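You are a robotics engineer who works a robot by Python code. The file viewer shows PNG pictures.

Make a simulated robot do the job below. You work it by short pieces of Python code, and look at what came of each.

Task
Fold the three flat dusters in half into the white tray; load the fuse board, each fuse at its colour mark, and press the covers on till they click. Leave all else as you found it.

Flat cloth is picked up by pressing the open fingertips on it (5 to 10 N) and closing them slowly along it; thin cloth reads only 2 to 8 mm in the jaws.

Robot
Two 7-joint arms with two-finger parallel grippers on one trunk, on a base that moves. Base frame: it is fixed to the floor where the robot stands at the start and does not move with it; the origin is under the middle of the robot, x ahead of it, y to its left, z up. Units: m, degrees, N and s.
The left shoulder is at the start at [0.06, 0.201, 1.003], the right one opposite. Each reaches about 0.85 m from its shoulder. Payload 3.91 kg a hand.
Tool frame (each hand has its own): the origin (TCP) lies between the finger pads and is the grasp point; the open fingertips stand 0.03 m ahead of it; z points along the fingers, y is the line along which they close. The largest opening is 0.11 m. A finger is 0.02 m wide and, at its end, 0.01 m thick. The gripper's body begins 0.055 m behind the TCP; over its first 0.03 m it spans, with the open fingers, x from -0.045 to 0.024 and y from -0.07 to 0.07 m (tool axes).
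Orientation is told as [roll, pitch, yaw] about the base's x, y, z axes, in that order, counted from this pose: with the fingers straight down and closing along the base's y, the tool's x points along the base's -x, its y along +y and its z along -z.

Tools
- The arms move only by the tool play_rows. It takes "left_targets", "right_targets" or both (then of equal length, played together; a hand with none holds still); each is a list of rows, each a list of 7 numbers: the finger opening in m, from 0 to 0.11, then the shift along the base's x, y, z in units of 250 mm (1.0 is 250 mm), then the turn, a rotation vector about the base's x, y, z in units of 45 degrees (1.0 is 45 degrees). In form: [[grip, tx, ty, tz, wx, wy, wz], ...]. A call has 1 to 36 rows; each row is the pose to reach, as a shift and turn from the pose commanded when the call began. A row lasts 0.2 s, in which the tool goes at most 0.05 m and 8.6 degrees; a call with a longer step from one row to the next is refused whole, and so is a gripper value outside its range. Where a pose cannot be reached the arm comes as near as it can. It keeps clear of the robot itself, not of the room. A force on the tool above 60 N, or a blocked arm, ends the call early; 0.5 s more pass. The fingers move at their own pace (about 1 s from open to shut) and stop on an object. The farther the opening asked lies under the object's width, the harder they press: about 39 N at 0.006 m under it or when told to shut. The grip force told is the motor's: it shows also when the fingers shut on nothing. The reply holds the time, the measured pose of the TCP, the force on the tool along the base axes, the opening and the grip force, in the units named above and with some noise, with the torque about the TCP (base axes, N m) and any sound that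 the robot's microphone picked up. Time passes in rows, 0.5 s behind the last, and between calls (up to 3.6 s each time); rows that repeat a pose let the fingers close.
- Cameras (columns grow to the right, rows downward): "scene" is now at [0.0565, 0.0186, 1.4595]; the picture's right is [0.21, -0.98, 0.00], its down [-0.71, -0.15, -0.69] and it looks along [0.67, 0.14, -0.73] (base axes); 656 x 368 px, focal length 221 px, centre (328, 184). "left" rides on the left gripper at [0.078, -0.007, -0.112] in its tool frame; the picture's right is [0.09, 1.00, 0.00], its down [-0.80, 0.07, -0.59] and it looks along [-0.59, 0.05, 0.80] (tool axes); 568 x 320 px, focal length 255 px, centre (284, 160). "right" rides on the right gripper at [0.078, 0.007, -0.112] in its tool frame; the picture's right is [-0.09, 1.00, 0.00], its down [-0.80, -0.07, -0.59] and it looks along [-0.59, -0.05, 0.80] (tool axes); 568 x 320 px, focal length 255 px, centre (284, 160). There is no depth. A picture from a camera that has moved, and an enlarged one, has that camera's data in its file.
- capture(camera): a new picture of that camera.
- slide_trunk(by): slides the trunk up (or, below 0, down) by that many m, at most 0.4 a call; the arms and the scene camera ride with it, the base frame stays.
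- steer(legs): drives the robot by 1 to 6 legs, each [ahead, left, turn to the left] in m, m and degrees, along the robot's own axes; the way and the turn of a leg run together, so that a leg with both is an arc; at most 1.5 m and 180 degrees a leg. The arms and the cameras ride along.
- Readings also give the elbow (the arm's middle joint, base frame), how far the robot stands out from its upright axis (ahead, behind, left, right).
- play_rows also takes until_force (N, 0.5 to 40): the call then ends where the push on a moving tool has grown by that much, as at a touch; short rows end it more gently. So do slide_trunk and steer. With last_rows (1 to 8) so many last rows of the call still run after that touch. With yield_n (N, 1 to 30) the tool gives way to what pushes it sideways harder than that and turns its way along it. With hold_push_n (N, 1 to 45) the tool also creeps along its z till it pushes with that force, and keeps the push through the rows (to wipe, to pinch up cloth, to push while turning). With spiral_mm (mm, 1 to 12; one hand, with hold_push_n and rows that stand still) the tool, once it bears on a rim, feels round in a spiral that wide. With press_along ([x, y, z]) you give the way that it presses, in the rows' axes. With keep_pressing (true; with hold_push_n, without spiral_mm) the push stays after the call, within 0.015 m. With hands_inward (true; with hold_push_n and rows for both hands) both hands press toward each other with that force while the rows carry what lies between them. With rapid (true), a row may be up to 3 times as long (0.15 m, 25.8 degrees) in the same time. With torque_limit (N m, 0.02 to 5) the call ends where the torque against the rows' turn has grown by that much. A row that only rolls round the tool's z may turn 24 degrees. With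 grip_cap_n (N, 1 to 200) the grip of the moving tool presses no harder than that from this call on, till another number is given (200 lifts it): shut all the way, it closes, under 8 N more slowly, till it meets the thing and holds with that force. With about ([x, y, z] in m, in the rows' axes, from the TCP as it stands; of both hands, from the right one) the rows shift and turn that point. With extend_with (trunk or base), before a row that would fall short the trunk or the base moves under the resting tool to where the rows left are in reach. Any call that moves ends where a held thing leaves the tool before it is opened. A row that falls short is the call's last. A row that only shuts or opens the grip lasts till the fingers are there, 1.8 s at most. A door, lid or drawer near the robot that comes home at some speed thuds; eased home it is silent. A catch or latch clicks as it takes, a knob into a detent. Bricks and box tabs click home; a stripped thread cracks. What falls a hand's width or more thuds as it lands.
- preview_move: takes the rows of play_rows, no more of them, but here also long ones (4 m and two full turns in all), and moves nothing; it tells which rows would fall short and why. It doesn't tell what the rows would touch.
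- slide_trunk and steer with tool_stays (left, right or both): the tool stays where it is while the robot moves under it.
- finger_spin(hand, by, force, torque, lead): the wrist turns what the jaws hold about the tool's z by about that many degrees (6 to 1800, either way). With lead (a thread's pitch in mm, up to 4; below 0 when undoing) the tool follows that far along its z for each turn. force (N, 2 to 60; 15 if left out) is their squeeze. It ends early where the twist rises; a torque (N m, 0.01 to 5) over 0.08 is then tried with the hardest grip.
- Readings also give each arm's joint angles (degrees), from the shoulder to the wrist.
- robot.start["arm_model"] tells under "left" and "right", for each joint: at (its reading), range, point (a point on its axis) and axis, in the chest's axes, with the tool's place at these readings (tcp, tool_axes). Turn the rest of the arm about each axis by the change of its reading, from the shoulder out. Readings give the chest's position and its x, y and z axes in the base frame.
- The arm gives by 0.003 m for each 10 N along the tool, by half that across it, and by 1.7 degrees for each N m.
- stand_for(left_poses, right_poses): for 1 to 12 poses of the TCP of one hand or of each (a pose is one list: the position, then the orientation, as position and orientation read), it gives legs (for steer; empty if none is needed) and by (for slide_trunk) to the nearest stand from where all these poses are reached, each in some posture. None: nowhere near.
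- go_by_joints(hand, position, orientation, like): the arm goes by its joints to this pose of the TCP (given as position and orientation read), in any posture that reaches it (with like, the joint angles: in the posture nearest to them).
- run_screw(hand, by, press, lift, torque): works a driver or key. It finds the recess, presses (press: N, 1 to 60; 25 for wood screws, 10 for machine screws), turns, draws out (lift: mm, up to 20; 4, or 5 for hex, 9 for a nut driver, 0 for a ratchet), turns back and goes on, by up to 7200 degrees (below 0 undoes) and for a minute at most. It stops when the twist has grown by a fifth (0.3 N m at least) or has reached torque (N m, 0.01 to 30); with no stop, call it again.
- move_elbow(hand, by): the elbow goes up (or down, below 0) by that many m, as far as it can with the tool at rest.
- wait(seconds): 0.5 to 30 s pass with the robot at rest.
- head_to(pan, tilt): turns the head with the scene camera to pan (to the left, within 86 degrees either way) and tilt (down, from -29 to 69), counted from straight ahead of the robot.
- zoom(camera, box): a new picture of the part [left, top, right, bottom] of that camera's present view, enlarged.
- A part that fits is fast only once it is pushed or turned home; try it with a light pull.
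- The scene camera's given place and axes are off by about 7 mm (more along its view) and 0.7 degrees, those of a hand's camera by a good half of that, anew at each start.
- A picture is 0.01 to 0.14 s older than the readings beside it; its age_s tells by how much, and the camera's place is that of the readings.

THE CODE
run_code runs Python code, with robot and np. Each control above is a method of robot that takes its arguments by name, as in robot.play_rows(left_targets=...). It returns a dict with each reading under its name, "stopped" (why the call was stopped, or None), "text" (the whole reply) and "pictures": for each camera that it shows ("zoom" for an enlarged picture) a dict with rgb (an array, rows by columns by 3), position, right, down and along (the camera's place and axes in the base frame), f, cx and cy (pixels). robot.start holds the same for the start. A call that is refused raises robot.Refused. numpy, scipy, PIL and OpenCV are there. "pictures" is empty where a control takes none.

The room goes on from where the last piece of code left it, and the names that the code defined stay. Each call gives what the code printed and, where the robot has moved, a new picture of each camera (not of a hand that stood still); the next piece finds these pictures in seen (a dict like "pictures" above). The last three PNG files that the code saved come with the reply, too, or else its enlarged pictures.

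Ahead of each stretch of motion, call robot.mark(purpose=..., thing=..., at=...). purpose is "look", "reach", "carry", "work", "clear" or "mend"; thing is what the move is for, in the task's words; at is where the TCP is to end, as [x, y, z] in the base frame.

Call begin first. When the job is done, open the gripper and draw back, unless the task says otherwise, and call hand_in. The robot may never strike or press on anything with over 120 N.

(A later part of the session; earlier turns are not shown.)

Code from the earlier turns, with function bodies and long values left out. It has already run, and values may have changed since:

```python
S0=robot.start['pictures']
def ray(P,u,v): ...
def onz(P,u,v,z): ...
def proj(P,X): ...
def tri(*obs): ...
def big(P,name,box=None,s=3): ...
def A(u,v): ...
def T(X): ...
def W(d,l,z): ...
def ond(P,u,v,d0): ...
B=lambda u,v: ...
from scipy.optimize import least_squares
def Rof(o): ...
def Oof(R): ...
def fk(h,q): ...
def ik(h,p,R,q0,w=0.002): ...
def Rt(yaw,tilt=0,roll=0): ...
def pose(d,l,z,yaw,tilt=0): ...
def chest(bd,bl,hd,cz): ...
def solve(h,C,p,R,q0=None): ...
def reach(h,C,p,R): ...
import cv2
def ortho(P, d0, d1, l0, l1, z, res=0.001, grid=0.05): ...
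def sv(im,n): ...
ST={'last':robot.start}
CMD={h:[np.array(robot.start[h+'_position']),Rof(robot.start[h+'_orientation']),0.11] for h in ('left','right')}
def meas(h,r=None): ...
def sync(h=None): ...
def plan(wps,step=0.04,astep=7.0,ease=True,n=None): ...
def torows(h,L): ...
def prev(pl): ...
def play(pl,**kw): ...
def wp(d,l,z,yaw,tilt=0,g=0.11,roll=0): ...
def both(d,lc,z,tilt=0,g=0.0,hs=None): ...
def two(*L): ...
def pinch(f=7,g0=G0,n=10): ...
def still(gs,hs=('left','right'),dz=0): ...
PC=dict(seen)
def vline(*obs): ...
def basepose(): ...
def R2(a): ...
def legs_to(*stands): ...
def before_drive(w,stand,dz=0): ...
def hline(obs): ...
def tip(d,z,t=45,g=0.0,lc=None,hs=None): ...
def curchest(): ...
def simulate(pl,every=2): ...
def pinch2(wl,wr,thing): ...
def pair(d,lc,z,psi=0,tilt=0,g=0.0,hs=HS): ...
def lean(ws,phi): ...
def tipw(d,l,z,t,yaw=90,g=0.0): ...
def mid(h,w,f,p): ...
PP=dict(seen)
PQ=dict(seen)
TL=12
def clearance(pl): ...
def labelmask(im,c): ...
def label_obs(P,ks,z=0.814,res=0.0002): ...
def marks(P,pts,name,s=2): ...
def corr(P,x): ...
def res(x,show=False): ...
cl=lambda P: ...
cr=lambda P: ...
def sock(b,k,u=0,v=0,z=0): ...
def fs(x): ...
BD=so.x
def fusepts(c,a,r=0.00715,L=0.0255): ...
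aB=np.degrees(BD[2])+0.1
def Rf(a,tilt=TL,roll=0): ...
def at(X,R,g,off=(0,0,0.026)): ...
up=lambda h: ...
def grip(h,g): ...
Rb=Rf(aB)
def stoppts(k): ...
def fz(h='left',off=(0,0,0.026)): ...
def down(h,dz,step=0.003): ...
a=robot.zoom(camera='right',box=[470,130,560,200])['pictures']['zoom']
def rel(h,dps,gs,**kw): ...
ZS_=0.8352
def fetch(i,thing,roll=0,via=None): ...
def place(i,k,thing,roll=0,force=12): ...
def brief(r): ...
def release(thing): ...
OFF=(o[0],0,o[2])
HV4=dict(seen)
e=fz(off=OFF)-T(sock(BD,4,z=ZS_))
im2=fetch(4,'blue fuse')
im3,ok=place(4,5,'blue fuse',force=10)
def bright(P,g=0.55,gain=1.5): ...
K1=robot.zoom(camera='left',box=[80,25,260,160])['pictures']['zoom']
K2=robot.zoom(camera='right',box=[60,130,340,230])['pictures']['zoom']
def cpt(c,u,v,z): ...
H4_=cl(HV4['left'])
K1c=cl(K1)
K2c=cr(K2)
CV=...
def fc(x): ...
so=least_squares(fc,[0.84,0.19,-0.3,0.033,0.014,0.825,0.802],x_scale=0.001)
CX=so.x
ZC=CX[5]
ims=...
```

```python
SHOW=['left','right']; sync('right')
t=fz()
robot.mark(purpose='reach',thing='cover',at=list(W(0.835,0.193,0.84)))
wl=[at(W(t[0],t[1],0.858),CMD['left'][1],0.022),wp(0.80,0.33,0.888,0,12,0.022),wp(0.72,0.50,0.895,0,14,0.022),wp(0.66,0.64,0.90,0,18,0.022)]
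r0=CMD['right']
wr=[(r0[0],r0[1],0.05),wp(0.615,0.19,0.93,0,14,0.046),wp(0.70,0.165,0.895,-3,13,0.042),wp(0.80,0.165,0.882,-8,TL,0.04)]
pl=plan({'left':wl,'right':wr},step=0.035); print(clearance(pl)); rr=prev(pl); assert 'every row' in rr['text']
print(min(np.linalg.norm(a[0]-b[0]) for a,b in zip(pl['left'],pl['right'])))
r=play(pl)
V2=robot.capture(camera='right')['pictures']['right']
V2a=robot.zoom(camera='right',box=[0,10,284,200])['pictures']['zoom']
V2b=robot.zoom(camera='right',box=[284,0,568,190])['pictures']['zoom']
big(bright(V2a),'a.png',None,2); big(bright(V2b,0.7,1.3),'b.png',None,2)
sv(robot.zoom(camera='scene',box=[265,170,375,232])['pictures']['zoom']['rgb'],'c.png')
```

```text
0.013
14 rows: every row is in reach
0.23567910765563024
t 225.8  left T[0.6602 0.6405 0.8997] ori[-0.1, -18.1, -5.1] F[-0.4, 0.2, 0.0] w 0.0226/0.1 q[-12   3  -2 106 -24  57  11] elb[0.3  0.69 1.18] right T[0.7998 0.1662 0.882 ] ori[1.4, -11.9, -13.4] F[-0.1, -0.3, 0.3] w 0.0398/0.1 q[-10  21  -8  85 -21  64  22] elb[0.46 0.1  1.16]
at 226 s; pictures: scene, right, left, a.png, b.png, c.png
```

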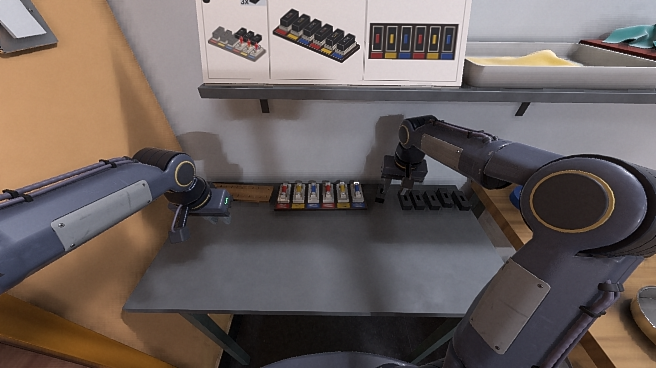

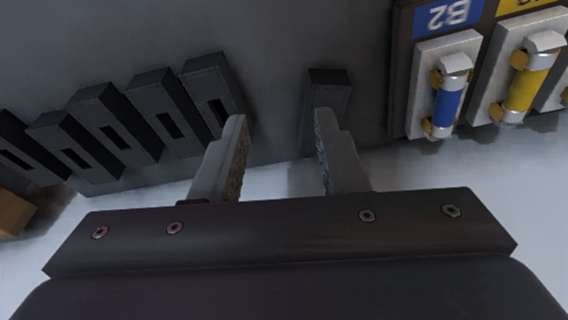

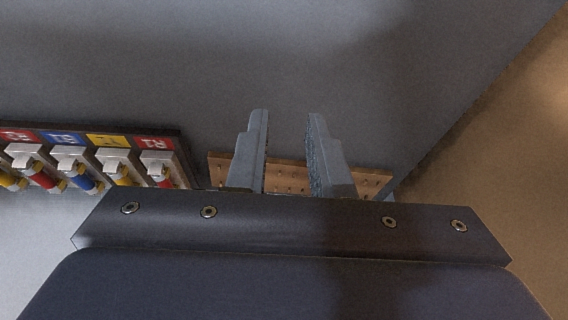

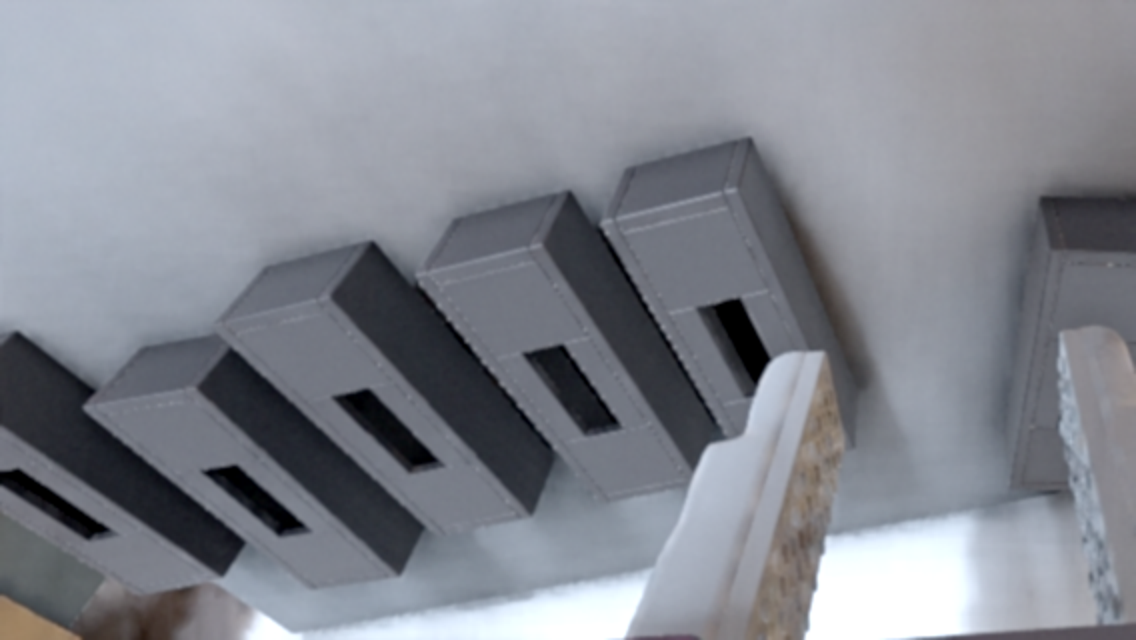

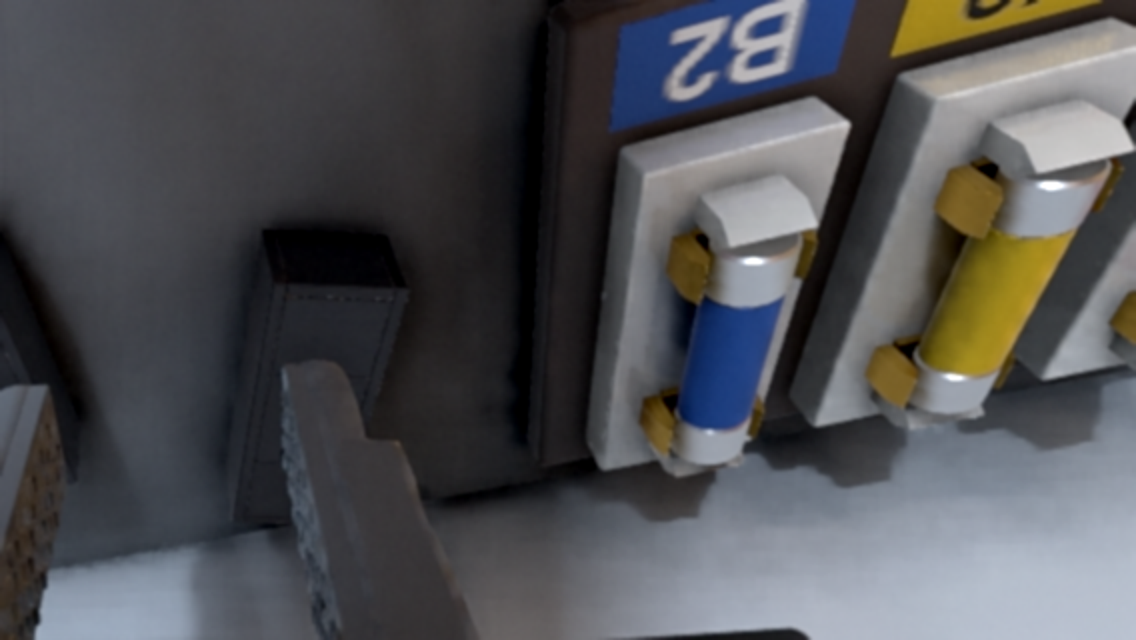

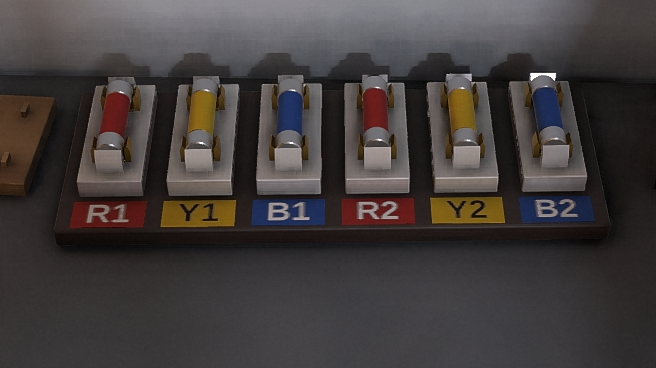

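```python
HL,HW,HH=0.0344,0.0137,0.021; ZT0=0.8013
def coverpts(c,z0=ZT0): return [cpt(c,su*HL,sv_*HW,z0+t*HH) for su in (-1,1) for sv_ in (-1,1) for t in (0,1)]+[cpt(c,su*0.013,sv_*0.005,z0+HH) for su in (-1,1) for sv_ in (-1,1)]
def fitcover(obs,x0,z0=ZT0):
    def f(x):
        out=[]
        for P,u,v,t,px in obs:
            X=cpt(x,u,v,z0+t*HH); out+=list((proj(P,X)-np.array(px)/2)/P['f']*np.linalg.norm(X-P['position'])*1000)
        return np.array(out)
    so=least_squares(f,x0,x_scale=[.001,.001,.02]); print(so.x[:2],round(np.degrees(so.x[2]),2),so.fun.round(1)); return so.x
A_=cr(V2a); B_=cr(V2b)
COV={}
COV[0]=fitcover([(B_,-HL,-HW,0,(262,229)),(B_,-HL,HW,0,(387,234)),(B_,-HL,-HW,1,(273,283)),(B_,-HL,HW,1,(411,289)),(B_,HL,-HW,1,(231,520))],CX[:3])
COV[1]=fitcover([(A_,-HL,-HW,0,(626,168)),(A_,-HL,HW,0,(751,136)),(A_,-HL,-HW,1,(601,223)),(A_,-HL,HW,1,(737,188)),(A_,-.013,-.005,1,(697,308)),(A_,-.013,.005,1,(741,297)),(A_,HL,HW,1,(851,447))],[0.811,0.122,0])
COV[2]=fitcover([(A_,-HL,-HW,0,(454,219)),(A_,-HL,HW,0,(571,190)),(A_,-HL,-HW,1,(416,274)),(A_,-HL,HW,1,(543,243)),(A_,-.013,-.005,1,(522,353)),(A_,-.013,.005,1,(563,344)),(A_,.013,.005,1,(621,428)),(A_,HL,-HW,1,(603,500))],[0.811,0.081,0])
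COV[3]=fitcover([(A_,-HL,-HW,0,(265,267)),(A_,-HL,HW,0,(372,240)),(A_,-HL,-HW,1,(215,324)),(A_,-HL,HW,1,(331,296)),(A_,-.013,-.005,1,(332,397)),(A_,.013,.005,1,(444,465)),(A_,HL,HW,1,(532,515))],[0.811,0.033,0])
COV[4]=fitcover([(A_,-HL,-HW,0,(141,348)),(A_,-HL,-HW,1,(83,407)),(A_,-HL,HW,1,(196,386)),(A_,-.013,-.005,1,(203,471)),(A_,.013,.005,1,(310,530)),(A_,HL,HW,1,(399,575))],[0.823,-0.013,0])
COV[5]=fitcover([(A_,-HL,HW,0,(15,330)),(A_,.013,.005,1,(115,534)),(A_,HL,HW,1,(223,576)),(A_,HL,HW,0,(246,543))],[0.811,-0.06,0])
_=marks(bright(B_,0.7,1.3),stoppts(5)+stoppts(4)+coverpts(CX)+[sock(BD,k,su*0.0377,sv_*0.0165,0.826) for k in (4,5) for su in (-1,1) for sv_ in (-1,1)],'b.png')
# bench top
big(V2,'a.png',(0,120,160,260),6)
big(PQ['right'],'c.png',(0,60,200,260),4)
```

```text
[0.8386 0.1923] -17.4 [ 0.1 -0.1  0.1  0.3  0.2 -0.1 -0.5 -0.1  0.1 -0.1]
[0.8094 0.1213] -0.4 [-0.2  0.1  0.1  0.3  0.  -0.1  0.2  0.4 -0.5 -0.6 -0.1 -0.4  0.5  0.3]
[0.8107 0.0809] -0.21 [-0.2  0.1 -0.  -0.1 -0.   0.3 -0.1  0.4 -0.3 -0.5  0.2 -0.6  1.2  0.1 -0.7  0.4]
[0.8107 0.0341] -0.42 [-0.3  0.   0.6  0.  -0.5  0.3 -0.   0.3 -0.6 -0.8  1.   0.2 -0.1  0.2]
[ 0.8224 -0.0126] -4.0 [-0.3 -0.2  0.2 -0.   0.2  0.8 -1.4 -1.   1.6  0.4 -0.1  0.2]
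[ 0.8115 -0.0625] -2.1 [ 0.7  2.4  0.2  1.6 -3.3  2.   2.4 -7.3]
at 226 s; pictures: b.png, a.png, c.png
```

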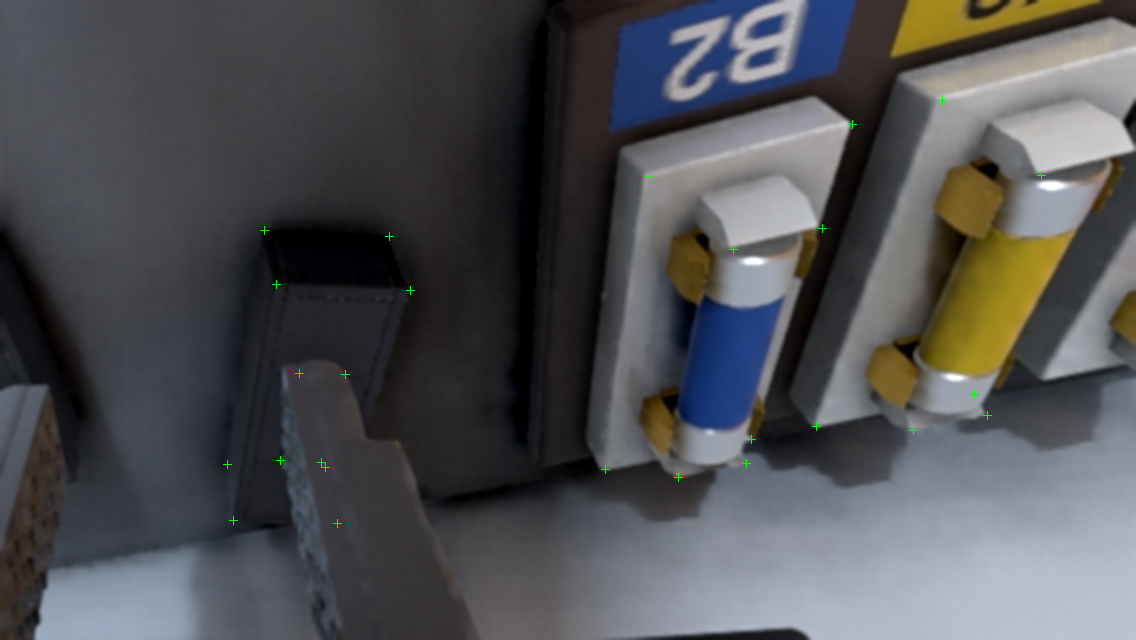

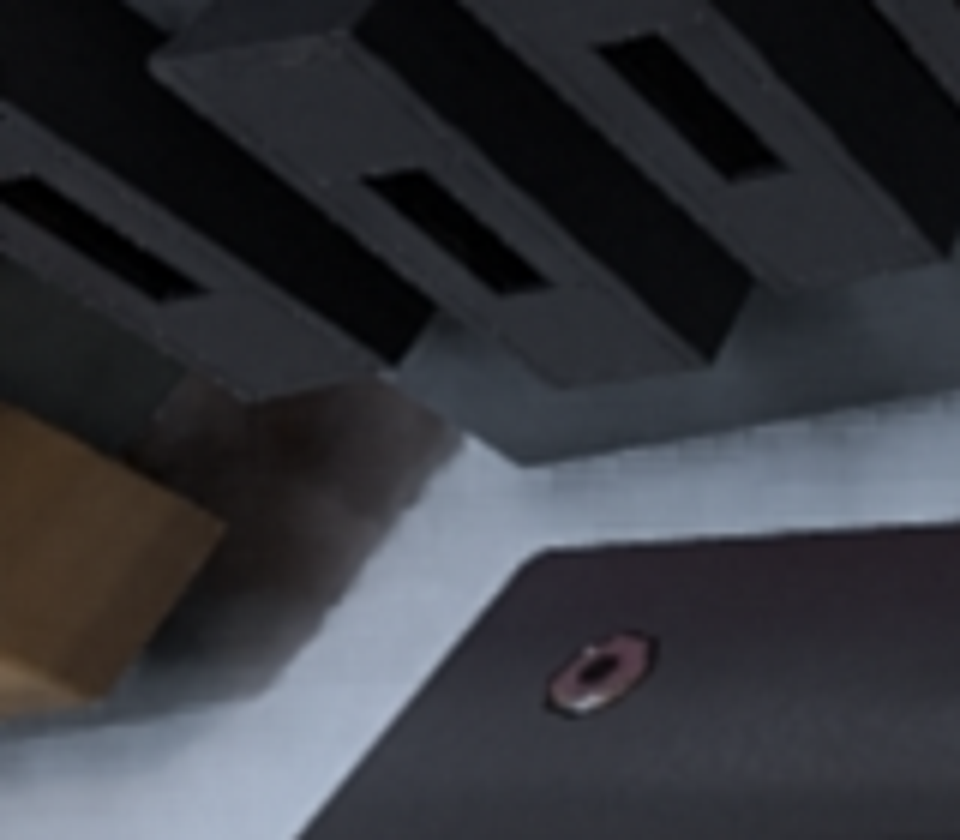

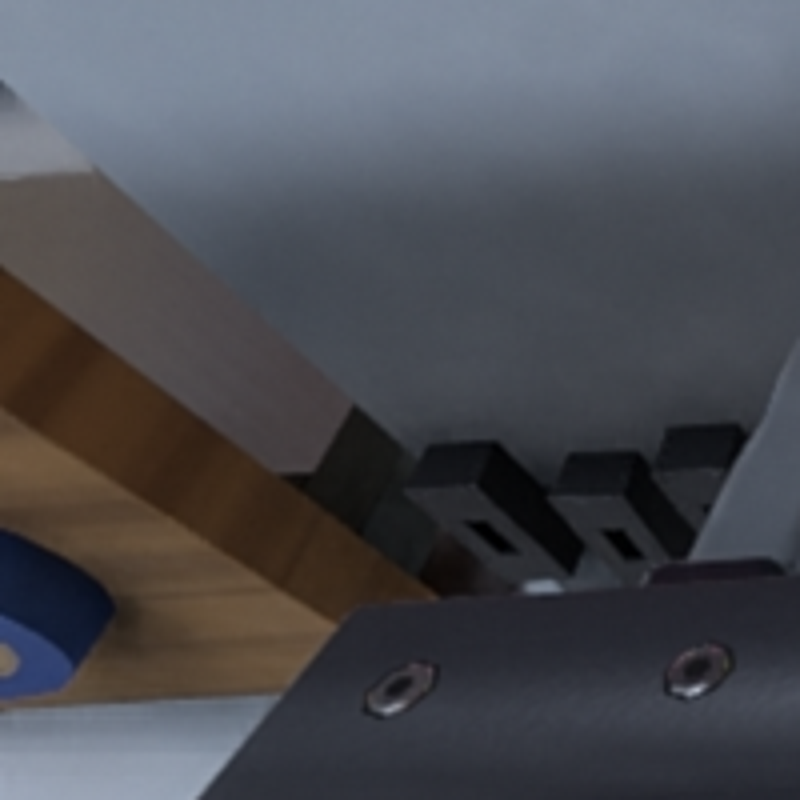

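```python
def dline(obs):
    A=[];b=[]
    for P,u,v in obs:
        o,r_=ray(P,u,v); o=T(o); r_=T(r_); n=np.array([-r_[2],r_[1]]); n/=np.linalg.norm(n); A.append(n); b.append(n@o[[1,2]])
    x=np.linalg.lstsq(np.array(A),np.array(b),rcond=None)[0]; return x,(np.array(A)@x-b)
print('bench top edge',dline([(cr(V2),100/6,120+700/6),(cr(PQ['right']),0,60+404/4),(cr(PQ['right']),334/4,60+625/4),(cr(S0['right']),364/2,0),(cr(S0['right']),443/2,400/2)]))
CO_=(0,0,0.018)   # centre of the cover's top face in the tool frame
def cov_pose(c,z,g,a=None,dv=0):
    R=Rf(np.degrees(c[2]) if a is None else a); return at(cpt(c,0,dv,z),R,g,CO_)
c=COV[0]; ZTOP=ZT0+HH
robot.mark(purpose='reach',thing='cover',at=list(cov_pose(c,ZTOP,0)[0]))
pl=plan({'right':[cov_pose(c,ZTOP+0.028,0.04),cov_pose(c,ZTOP,0.04)]},step=0.015); print(clearance(pl))
SHOW=['right']
r=play(pl)
G=robot.zoom(camera='right',box=[180,40,380,200])['pictures']['zoom']
_=marks(bright(cr(G)),coverpts(c),'a.png')
p,R_=meas('right'); print(R_.T@(cpt(c,0,0,ZTOP)-p))
```

```text
bench top edge (array([-0.1214,  0.8499]), array([ 0.    , -0.0009,  0.0009, -0.0008,  0.0009]))
0.01
t 227.6  right T[0.835  0.1939 0.8398] ori[0.1, -11.7, -22.6] F[0.0, -0.1, 0.4] w 0.0398/0.1 q[-12  31 -10  81 -23  61  35] elb[0.51 0.13 1.14]
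[-0.0003 -0.0004  0.0179]
at 228 s; pictures: scene, right, a.png
```

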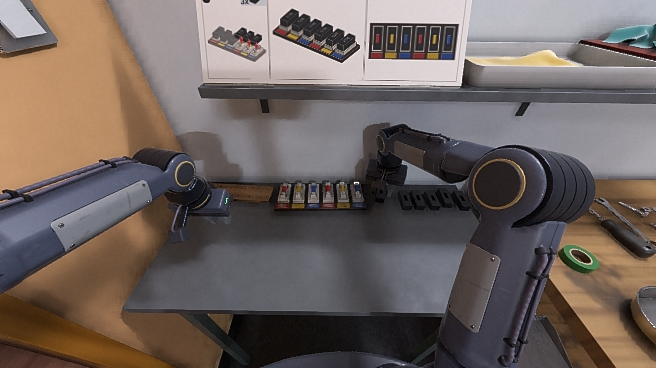

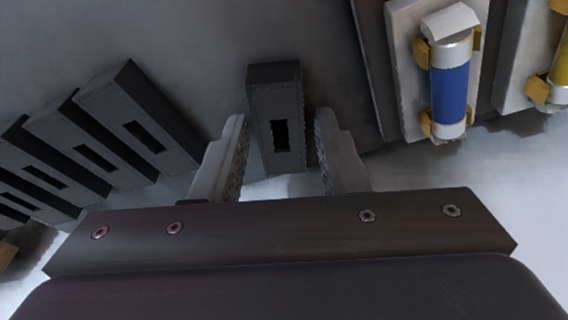

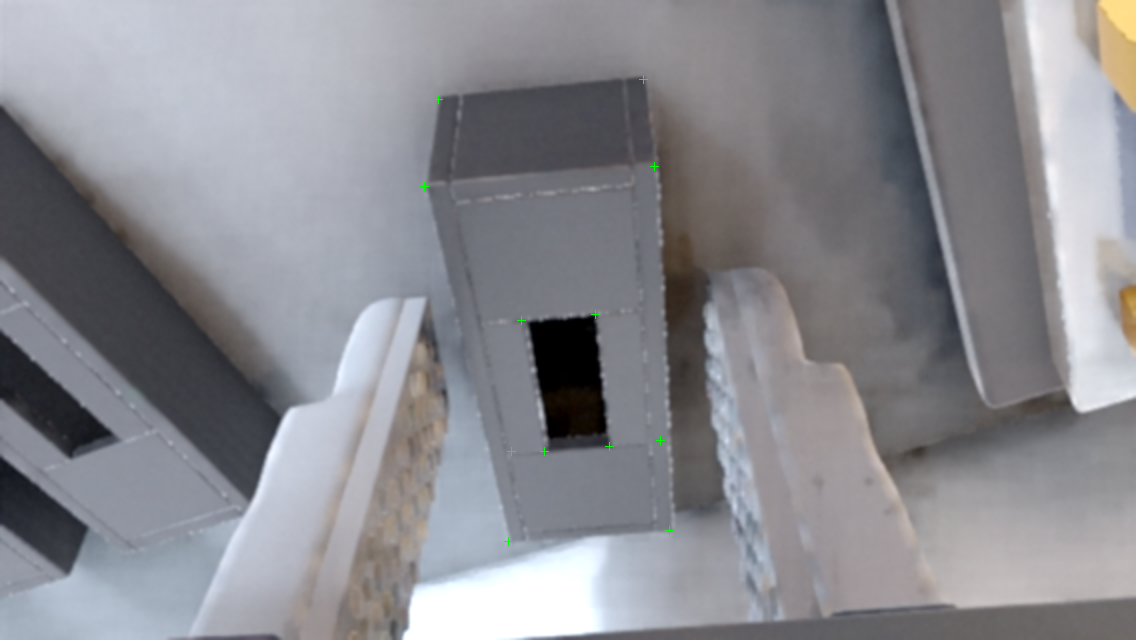

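```python
def spose(k,ztop,g,u=0,v=0,off=None): return at(sock(BD,k,u,v,ztop),Rb,g,off or CO_)
def carry_cover(c,k):
    r=grip('right',0.0); print('width',r['right_gripper_width']); assert 0.022<r['right_gripper_width']<0.029
    robot.mark(purpose='carry',thing='cover',at=list(spose(k,0.847,0)[0]))
    a=np.degrees(c[2])
    w=[cov_pose(c,ZTOP+0.028,0),at(W(c[0]*0.8+0.166,c[1]+0.022,0.867),Rf(a*0.7+0.6),0,CO_),spose(k,0.871,0,v=-0.02),spose(k,0.8675,0)]
    pl=plan({'right':w},step=0.028); cl_=clearance(pl); rr=prev(pl); assert 'every row' in rr['text'] and cl_>0.005,cl_
    r=play(pl); assert not r['stopped']
    return r
r=carry_cover(COV[0],0)
G=robot.zoom(camera='right',box=[150,20,420,200])['pictures']['zoom']
t=fz('right',CO_); print(t-T(sock(BD,0,z=0.8675)))
def blockpts(k): return [sock(BD,k,su*0.0377,sv_*0.0165,0.826) for su in (-1,1) for sv_ in (-1,1)]
_=marks(bright(cr(G),0.7,1.3),coverpts([t[0],t[1],np.radians(aB)],t[2]-HH)+stoppts(1)+stoppts(2)+blockpts(0)+blockpts(1),'a.png')
G_=G
a=robot.zoom(camera='left',box=[70,110,230,200])['pictures']['zoom']
_=marks(bright(cl(a),0.7,1.3),coverpts([t[0],t[1],np.radians(aB)],t[2]-HH)+stoppts(1)+stoppts(0),'b.png')
```

```text
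t 228.4  right T[0.8347 0.1945 0.8404] ori[-0.2, -12.1, -22.5] F[0.1, -0.1, 1.3] w 0.0269/38.5 q[-13  31 -10  81 -23  61  36] elb[0.51 0.13 1.14]
width 0.0269
14 rows: every row is in reach
Traceback (most recent call last):
  File "code103", line 11, in <module>
    r=carry_cover(COV[0],0)
  File "code103", line 8, in carry_cover
    pl=plan({'right':w},step=0.028); cl_=clearance(pl); rr=prev(pl); assert 'every row' in rr['text'] and cl_>0.005,cl_
                                                                            ^^^^^^^^^^^^^^^^^^^^^^^^^^^^^^^^^^^^^^^
AssertionError: 0.004
at 228 s; pictures: scene, right
```

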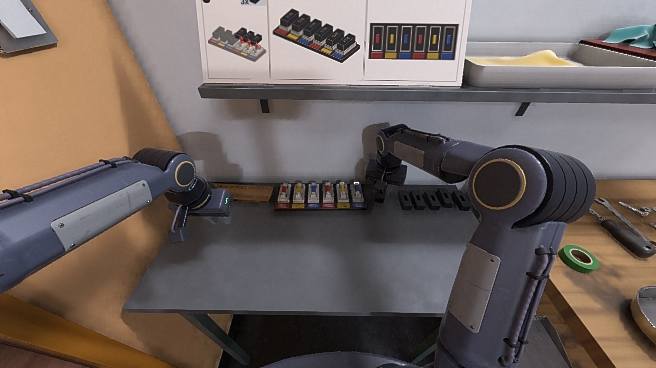

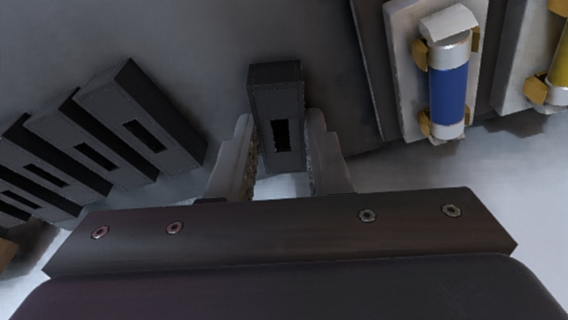

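```python
c=COV[0]
r=play(plan({'right':[cov_pose(c,ZTOP+0.022,0)]},step=0.012))
r=robot.slide_trunk(by=-0.035,tool_stays='both'); brief(r); sync(); assert not r['stopped']
k=0
w=[at(W(0.836,0.212,0.866),Rf(-11),0,CO_),at(W(0.833,0.26,0.871),Rf(-3),0,CO_),spose(k,0.871,0,v=-0.02),spose(k,0.8675,0)]
pl=plan({'right':w},step=0.028); cl_=clearance(pl); print(cl_); rr=prev(pl); assert 'every row' in rr['text'] and cl_>0.01,cl_
r=play(pl); assert not r['stopped']
def blockpts(k): return [sock(BD,k,su*0.0377,sv_*0.0165,0.826) for su in (-1,1) for sv_ in (-1,1)]
G_=robot.zoom(camera='right',box=[150,20,420,200])['pictures']['zoom']
t=fz('right',CO_); print(t-T(sock(BD,0,z=0.8675)))
_=marks(bright(cr(G_),0.7,1.3),coverpts([t[0],t[1],np.radians(aB)],t[2]-HH)+stoppts(1)+stoppts(2)+blockpts(0)+blockpts(1),'a.png')
a=robot.zoom(camera='left',box=[70,110,230,200])['pictures']['zoom']
_=marks(bright(cl(a),0.7,1.3),coverpts([t[0],t[1],np.radians(aB)],t[2]-HH)+stoppts(1)+stoppts(0),'b.png')
```

```text
t 229.3  right T[0.8347 0.1946 0.8619] ori[-0.1, -12.1, -22.5] F[0.0, -0.3, 0.0] w 0.0269/38.9 q[-14  30 -10  78 -23  64  35] elb[0.5  0.13 1.15]
t 230.5  right T[0.8347 0.1951 0.8624] ori[-0.1, -12.1, -22.5] F[0.1, -0.2, 0.2] w 0.0269/39.0 q[-15  28 -10  74 -22  70  34] elb[0.5  0.13 1.12]
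0.017
13 rows: every row is in reach
t 234.1  right T[0.8214 0.5088 0.8853] ori[-0.1, -11.9, -3.6] F[-0.1, -0.5, 0.0] w 0.0269/39.1 q[-38  57  -2  39 -22  87  40] elb[0.55 0.3  1.06]
[ 0.0009 -0.0011  0.0002]
at 234 s; pictures: scene, right, a.png, b.png
```

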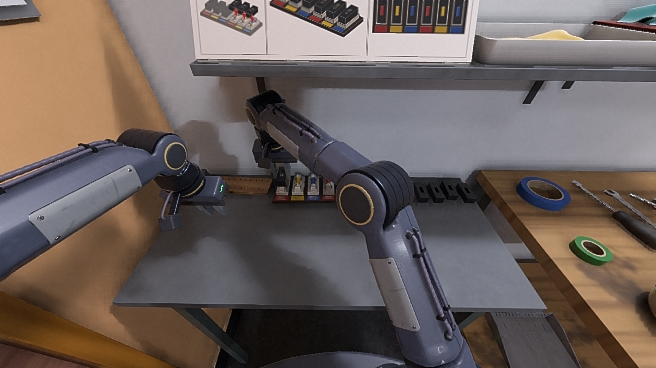

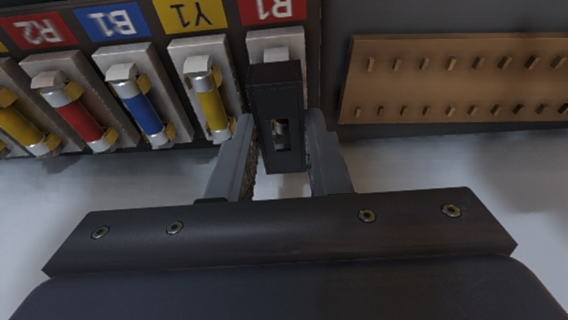

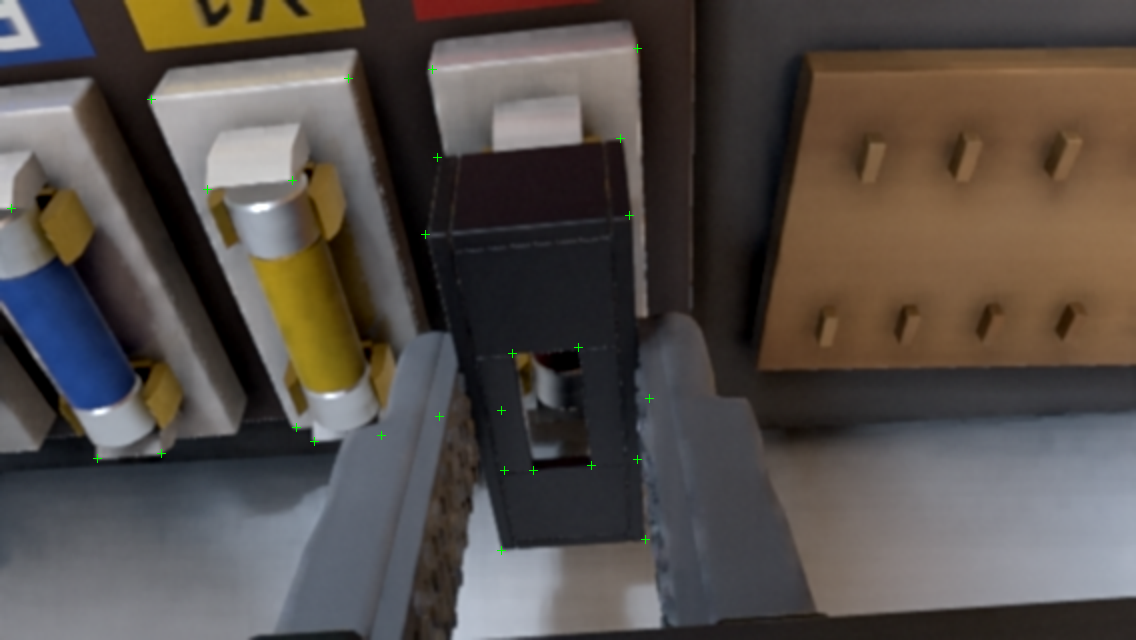

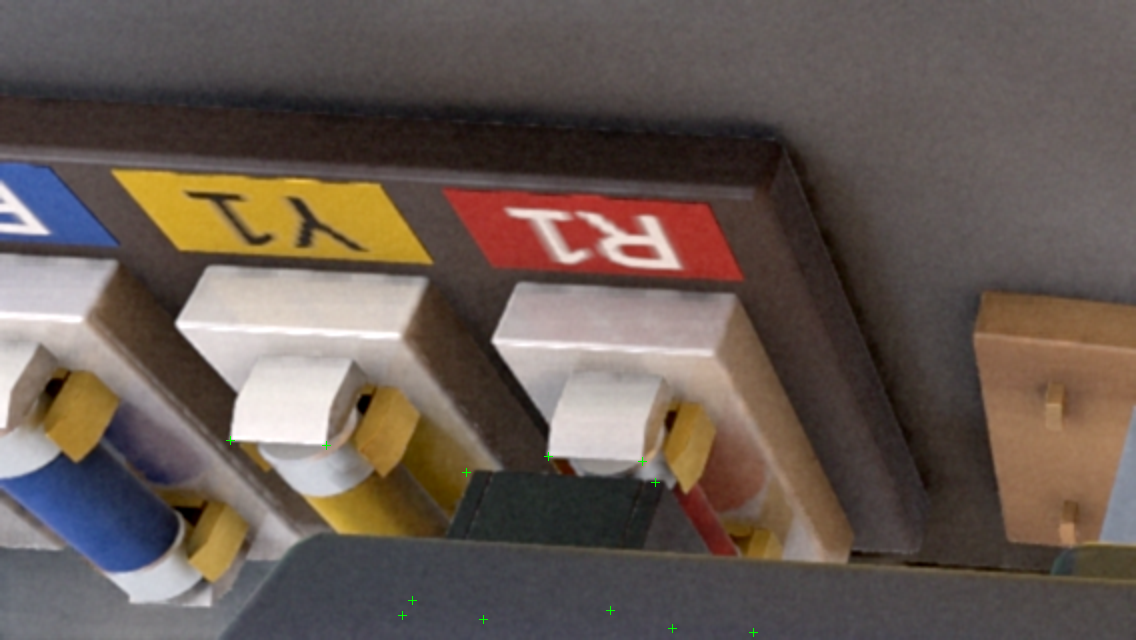

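```python
def lower_cover(k,force,zend=0.838,u=0,v=-0.0002,step=0.003):
    sync('right'); z0=fz('right',CO_)[2]; n=int(np.ceil((z0-zend)/step))
    pl={'right':[spose(k,z0-(z0-zend)*(i+1)/n,0,u,v) for i in range(n)]}
    r=play(pl,until_force=force)
    print('cover top',fz('right',CO_)-T(sock(BD,k,z=0.847)))
    return r
robot.mark(purpose='work',thing='cover',at=list(spose(0,0.847,0)[0]))
r=lower_cover(0,6)
G_=robot.zoom(camera='right',box=[150,20,420,200])['pictures']['zoom']
t=T(sock(BD,0,z=0.847))
_=marks(bright(cr(G_),0.7,1.3),coverpts([t[0],t[1],np.radians(aB)],0.826)+stoppts(1)+stoppts(2)+blockpts(0)+blockpts(1),'a.png')
a=robot.zoom(camera='left',box=[70,110,230,200])['pictures']['zoom']
_=marks(bright(cl(a),0.7,1.3),coverpts([t[0],t[1],np.radians(aB)],0.826)+stoppts(1)+blockpts(0),'b.png')
```

```text
t 236.3 STOP  right T[0.8197 0.5094 0.8677] ori[-0.1, -11.8, -3.1] F[-0.1, -0.3, 0.7] w 0.0269/38.5 q[-37  57  -2  43 -22  83  41] elb[0.55 0.3  1.06]
  >> stopped in row 9 (right hand): the force on the tool changed by as much as was asked; the commanded pose now lies on the row's line, as far along as the tool got
cover top [-0.0008 -0.0005  0.0031]
at 236 s; pictures: scene, right, a.png, b.png
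```

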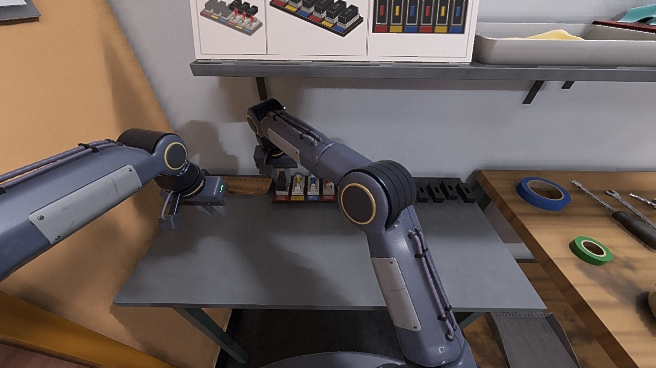

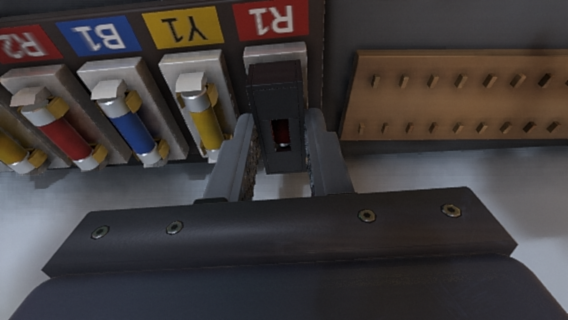

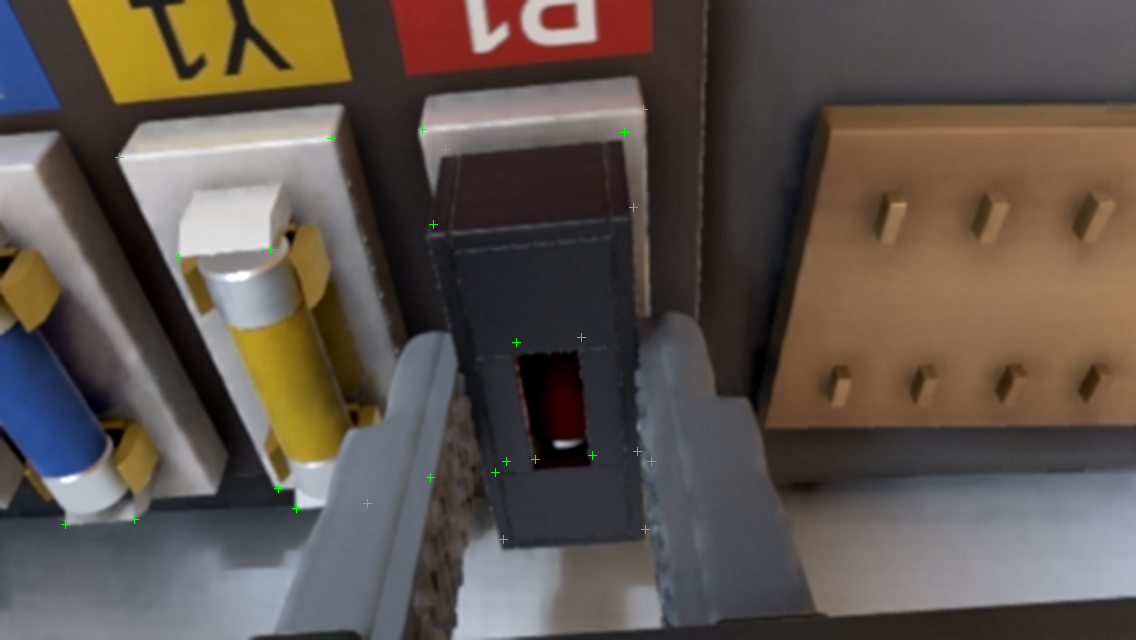

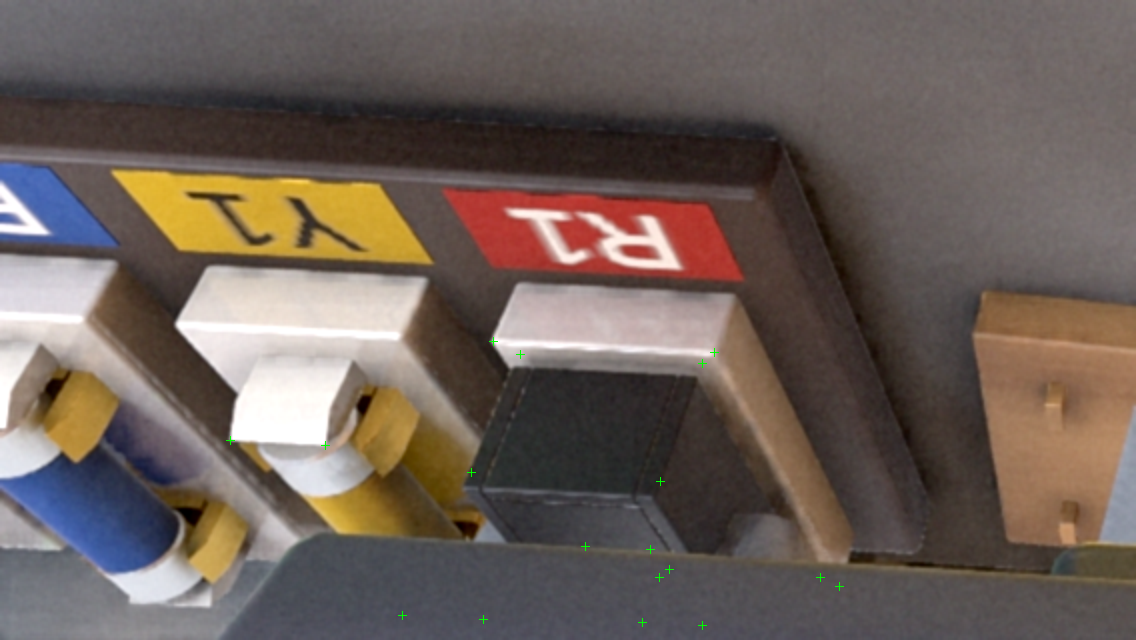

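```python
r=play(down('right',0.027,0.003),until_force=35)
print('cover top',fz('right',CO_)-T(sock(BD,0,z=0.847)))
G_=robot.zoom(camera='right',box=[150,20,420,200])['pictures']['zoom']
_=marks(bright(cr(G_),0.7,1.3),coverpts([t[0],t[1],np.radians(aB)],0.826)+stoppts(1)+stoppts(2)+blockpts(0)+blockpts(1),'a.png')
a=robot.zoom(camera='left',box=[70,110,230,200])['pictures']['zoom']
_=marks(bright(cl(a),0.7,1.3),coverpts([t[0],t[1],np.radians(aB)],0.826)+stoppts(1)+blockpts(0),'b.png')
```

```text
t 238.6 STOP  right T[0.8194 0.5095 0.866 ] ori[0.3, -12.8, -3.4] F[-4.2, -2.7, 2.7] w 0.0269/39.3 q[-38  56  -3  45 -22  81  42] elb[0.54 0.29 1.06]
  >> heard: snap | stopped in row 9 (right hand): the force on the tool changed by as much as was asked; the commanded pose now lies on the row's line, as far along as the tool got
cover top [-0.0008 -0.0003  0.0014]
at 239 s; pictures: scene, a.png, b.png
```

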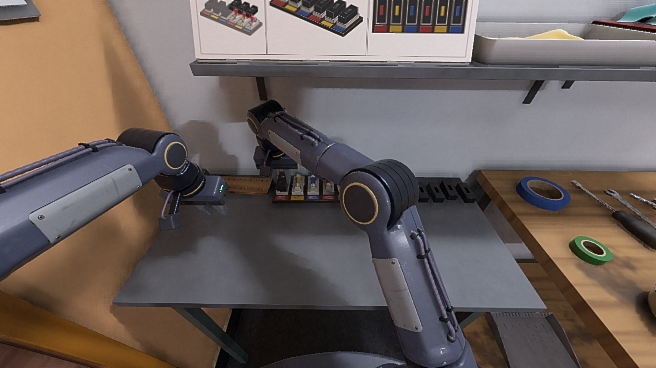

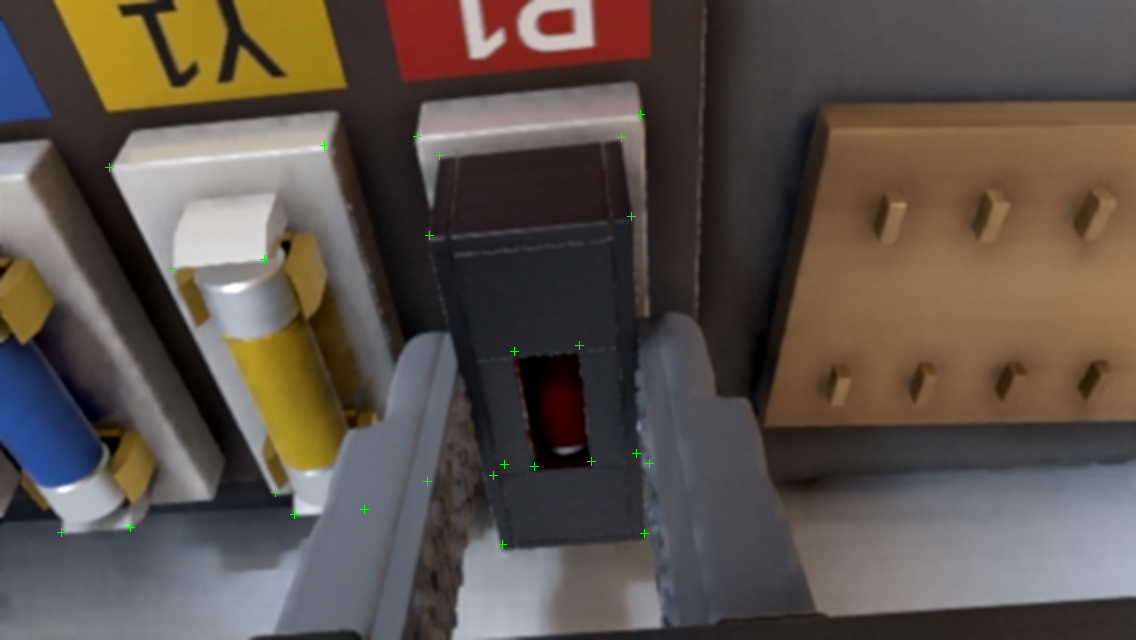

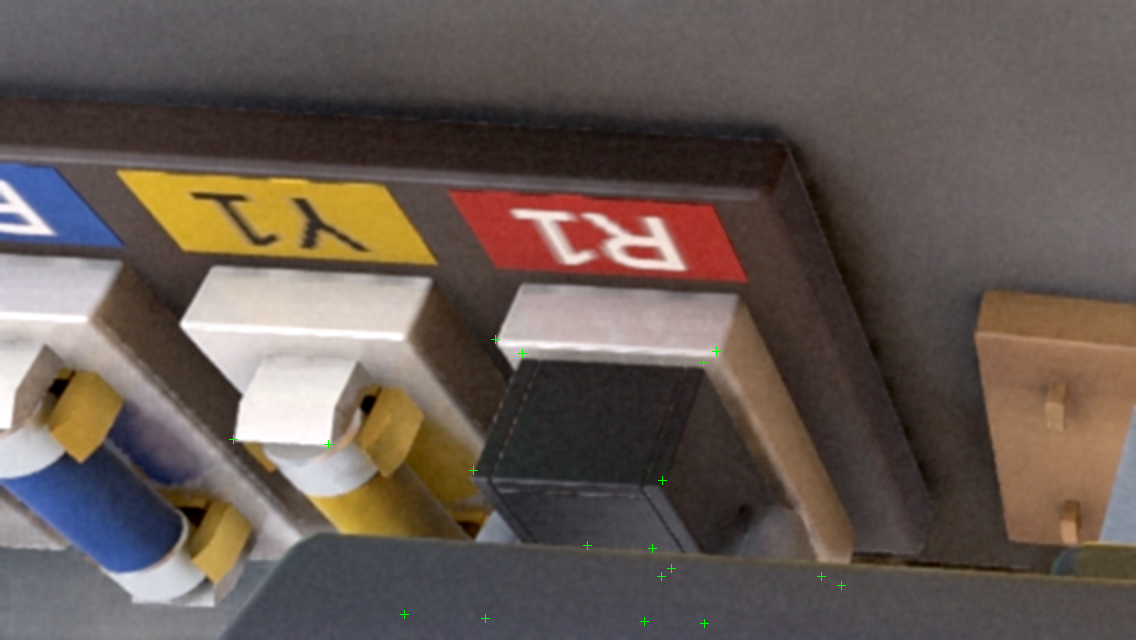

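```python
def pull_test(k):
    r=ST['last']; F=np.array(r['right_force'])-np.array([0,-0.3,0.2]); z0=fz('right',CO_)[2]
    dp=np.r_[F[:2]/4500,(F[2]+3.0)/1900]
    r=rel('right',[dp/2,dp,dp],[0,0,0])
    dz=fz('right',CO_)[2]-z0; print('pull',r['right_force'],'rose',round(dz,4))
    return r['right_force'][2]<-1.2 and dz<0.0012
print(pull_test(0))
```

```text
t 239.2  right T[0.8197 0.5095 0.8662] ori[0.3, -12.5, -3.3] F[-1.2, -0.1, -5.0] w 0.0269/38.9 q[-37  56  -3  44 -22  82  41] elb[0.54 0.29 1.06]
pull [-1.2, -0.1, -5.0] rose 0.0002
True
at 239 s; pictures: scene
```

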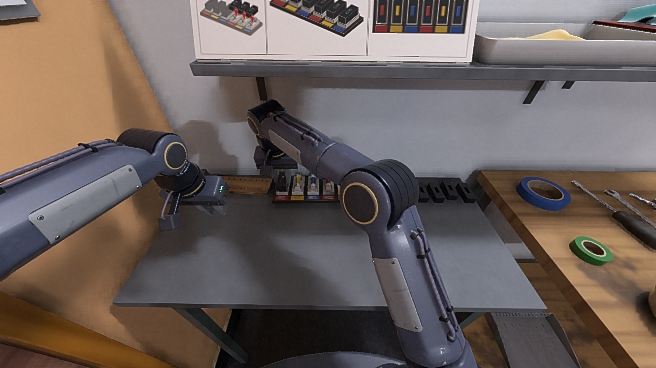

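```python
def leave_and_fetch(c,g=0.037,dv=0.0):
    robot.mark(purpose='clear',thing='cover',at=list(CMD['right'][0]+up(0.02)))
    r=grip('right',0.035); sync('right')
    t=fz('right',CO_); a=np.degrees(c[2])
    robot.mark(purpose='reach',thing='cover',at=list(cov_pose(c,ZTOP,0)[0]))
    w=[at(W(t[0],t[1],0.867),CMD['right'][1],0.035,CO_),at(W(t[0],t[1]-0.02,0.871),Rb,0.035,CO_),at(W(c[0]+0.003,min(0.215,t[1]-0.04),0.866),Rf(a),g,CO_),cov_pose(c,ZTOP+0.03,g,dv=dv+0.008),cov_pose(c,ZTOP+0.019,g,dv=dv)]
    pl=plan({'right':w},step=0.03)
    n=5; pl['right']+=[cov_pose(c,ZTOP+z,g,dv=dv) for z in (0.014,0.009,0.004,0.001,0)]
    cl_=clearance(pl); rr=prev(pl); assert 'every row' in rr['text'] and cl_>0.01,cl_
    r=play(pl); assert not r['stopped']
    G=robot.zoom(camera='right',box=[150,20,420,200])['pictures']['zoom']
    return cr(G)
G=leave_and_fetch(COV[1],0.034,0.002)
_=marks(bright(G),coverpts(COV[1])+coverpts(COV[2]),'a.png')
BS=robot.zoom(camera='scene',box=[262,150,372,212])['pictures']['zoom']; sv(BS['rgb'],'b.png')
```

```text
t 240.8  right T[0.8193 0.5093 0.8665] ori[0.2, -12.8, -3.4] F[0.0, -0.4, 0.1] w 0.0347/0.0 q[-38  56  -3  45 -22  82  42] elb[0.54 0.29 1.06]
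20 rows: every row is in reach
t 245.9  right T[0.8053 0.1235 0.8415] ori[0.2, -11.4, -5.1] F[-0.2, -0.5, 0.4] w 0.0347/0.0 q[ -5  21 -10  83 -18  64   6] elb[0.46 0.09 1.12]
at 246 s; pictures: scene, right, a.png, b.png
```

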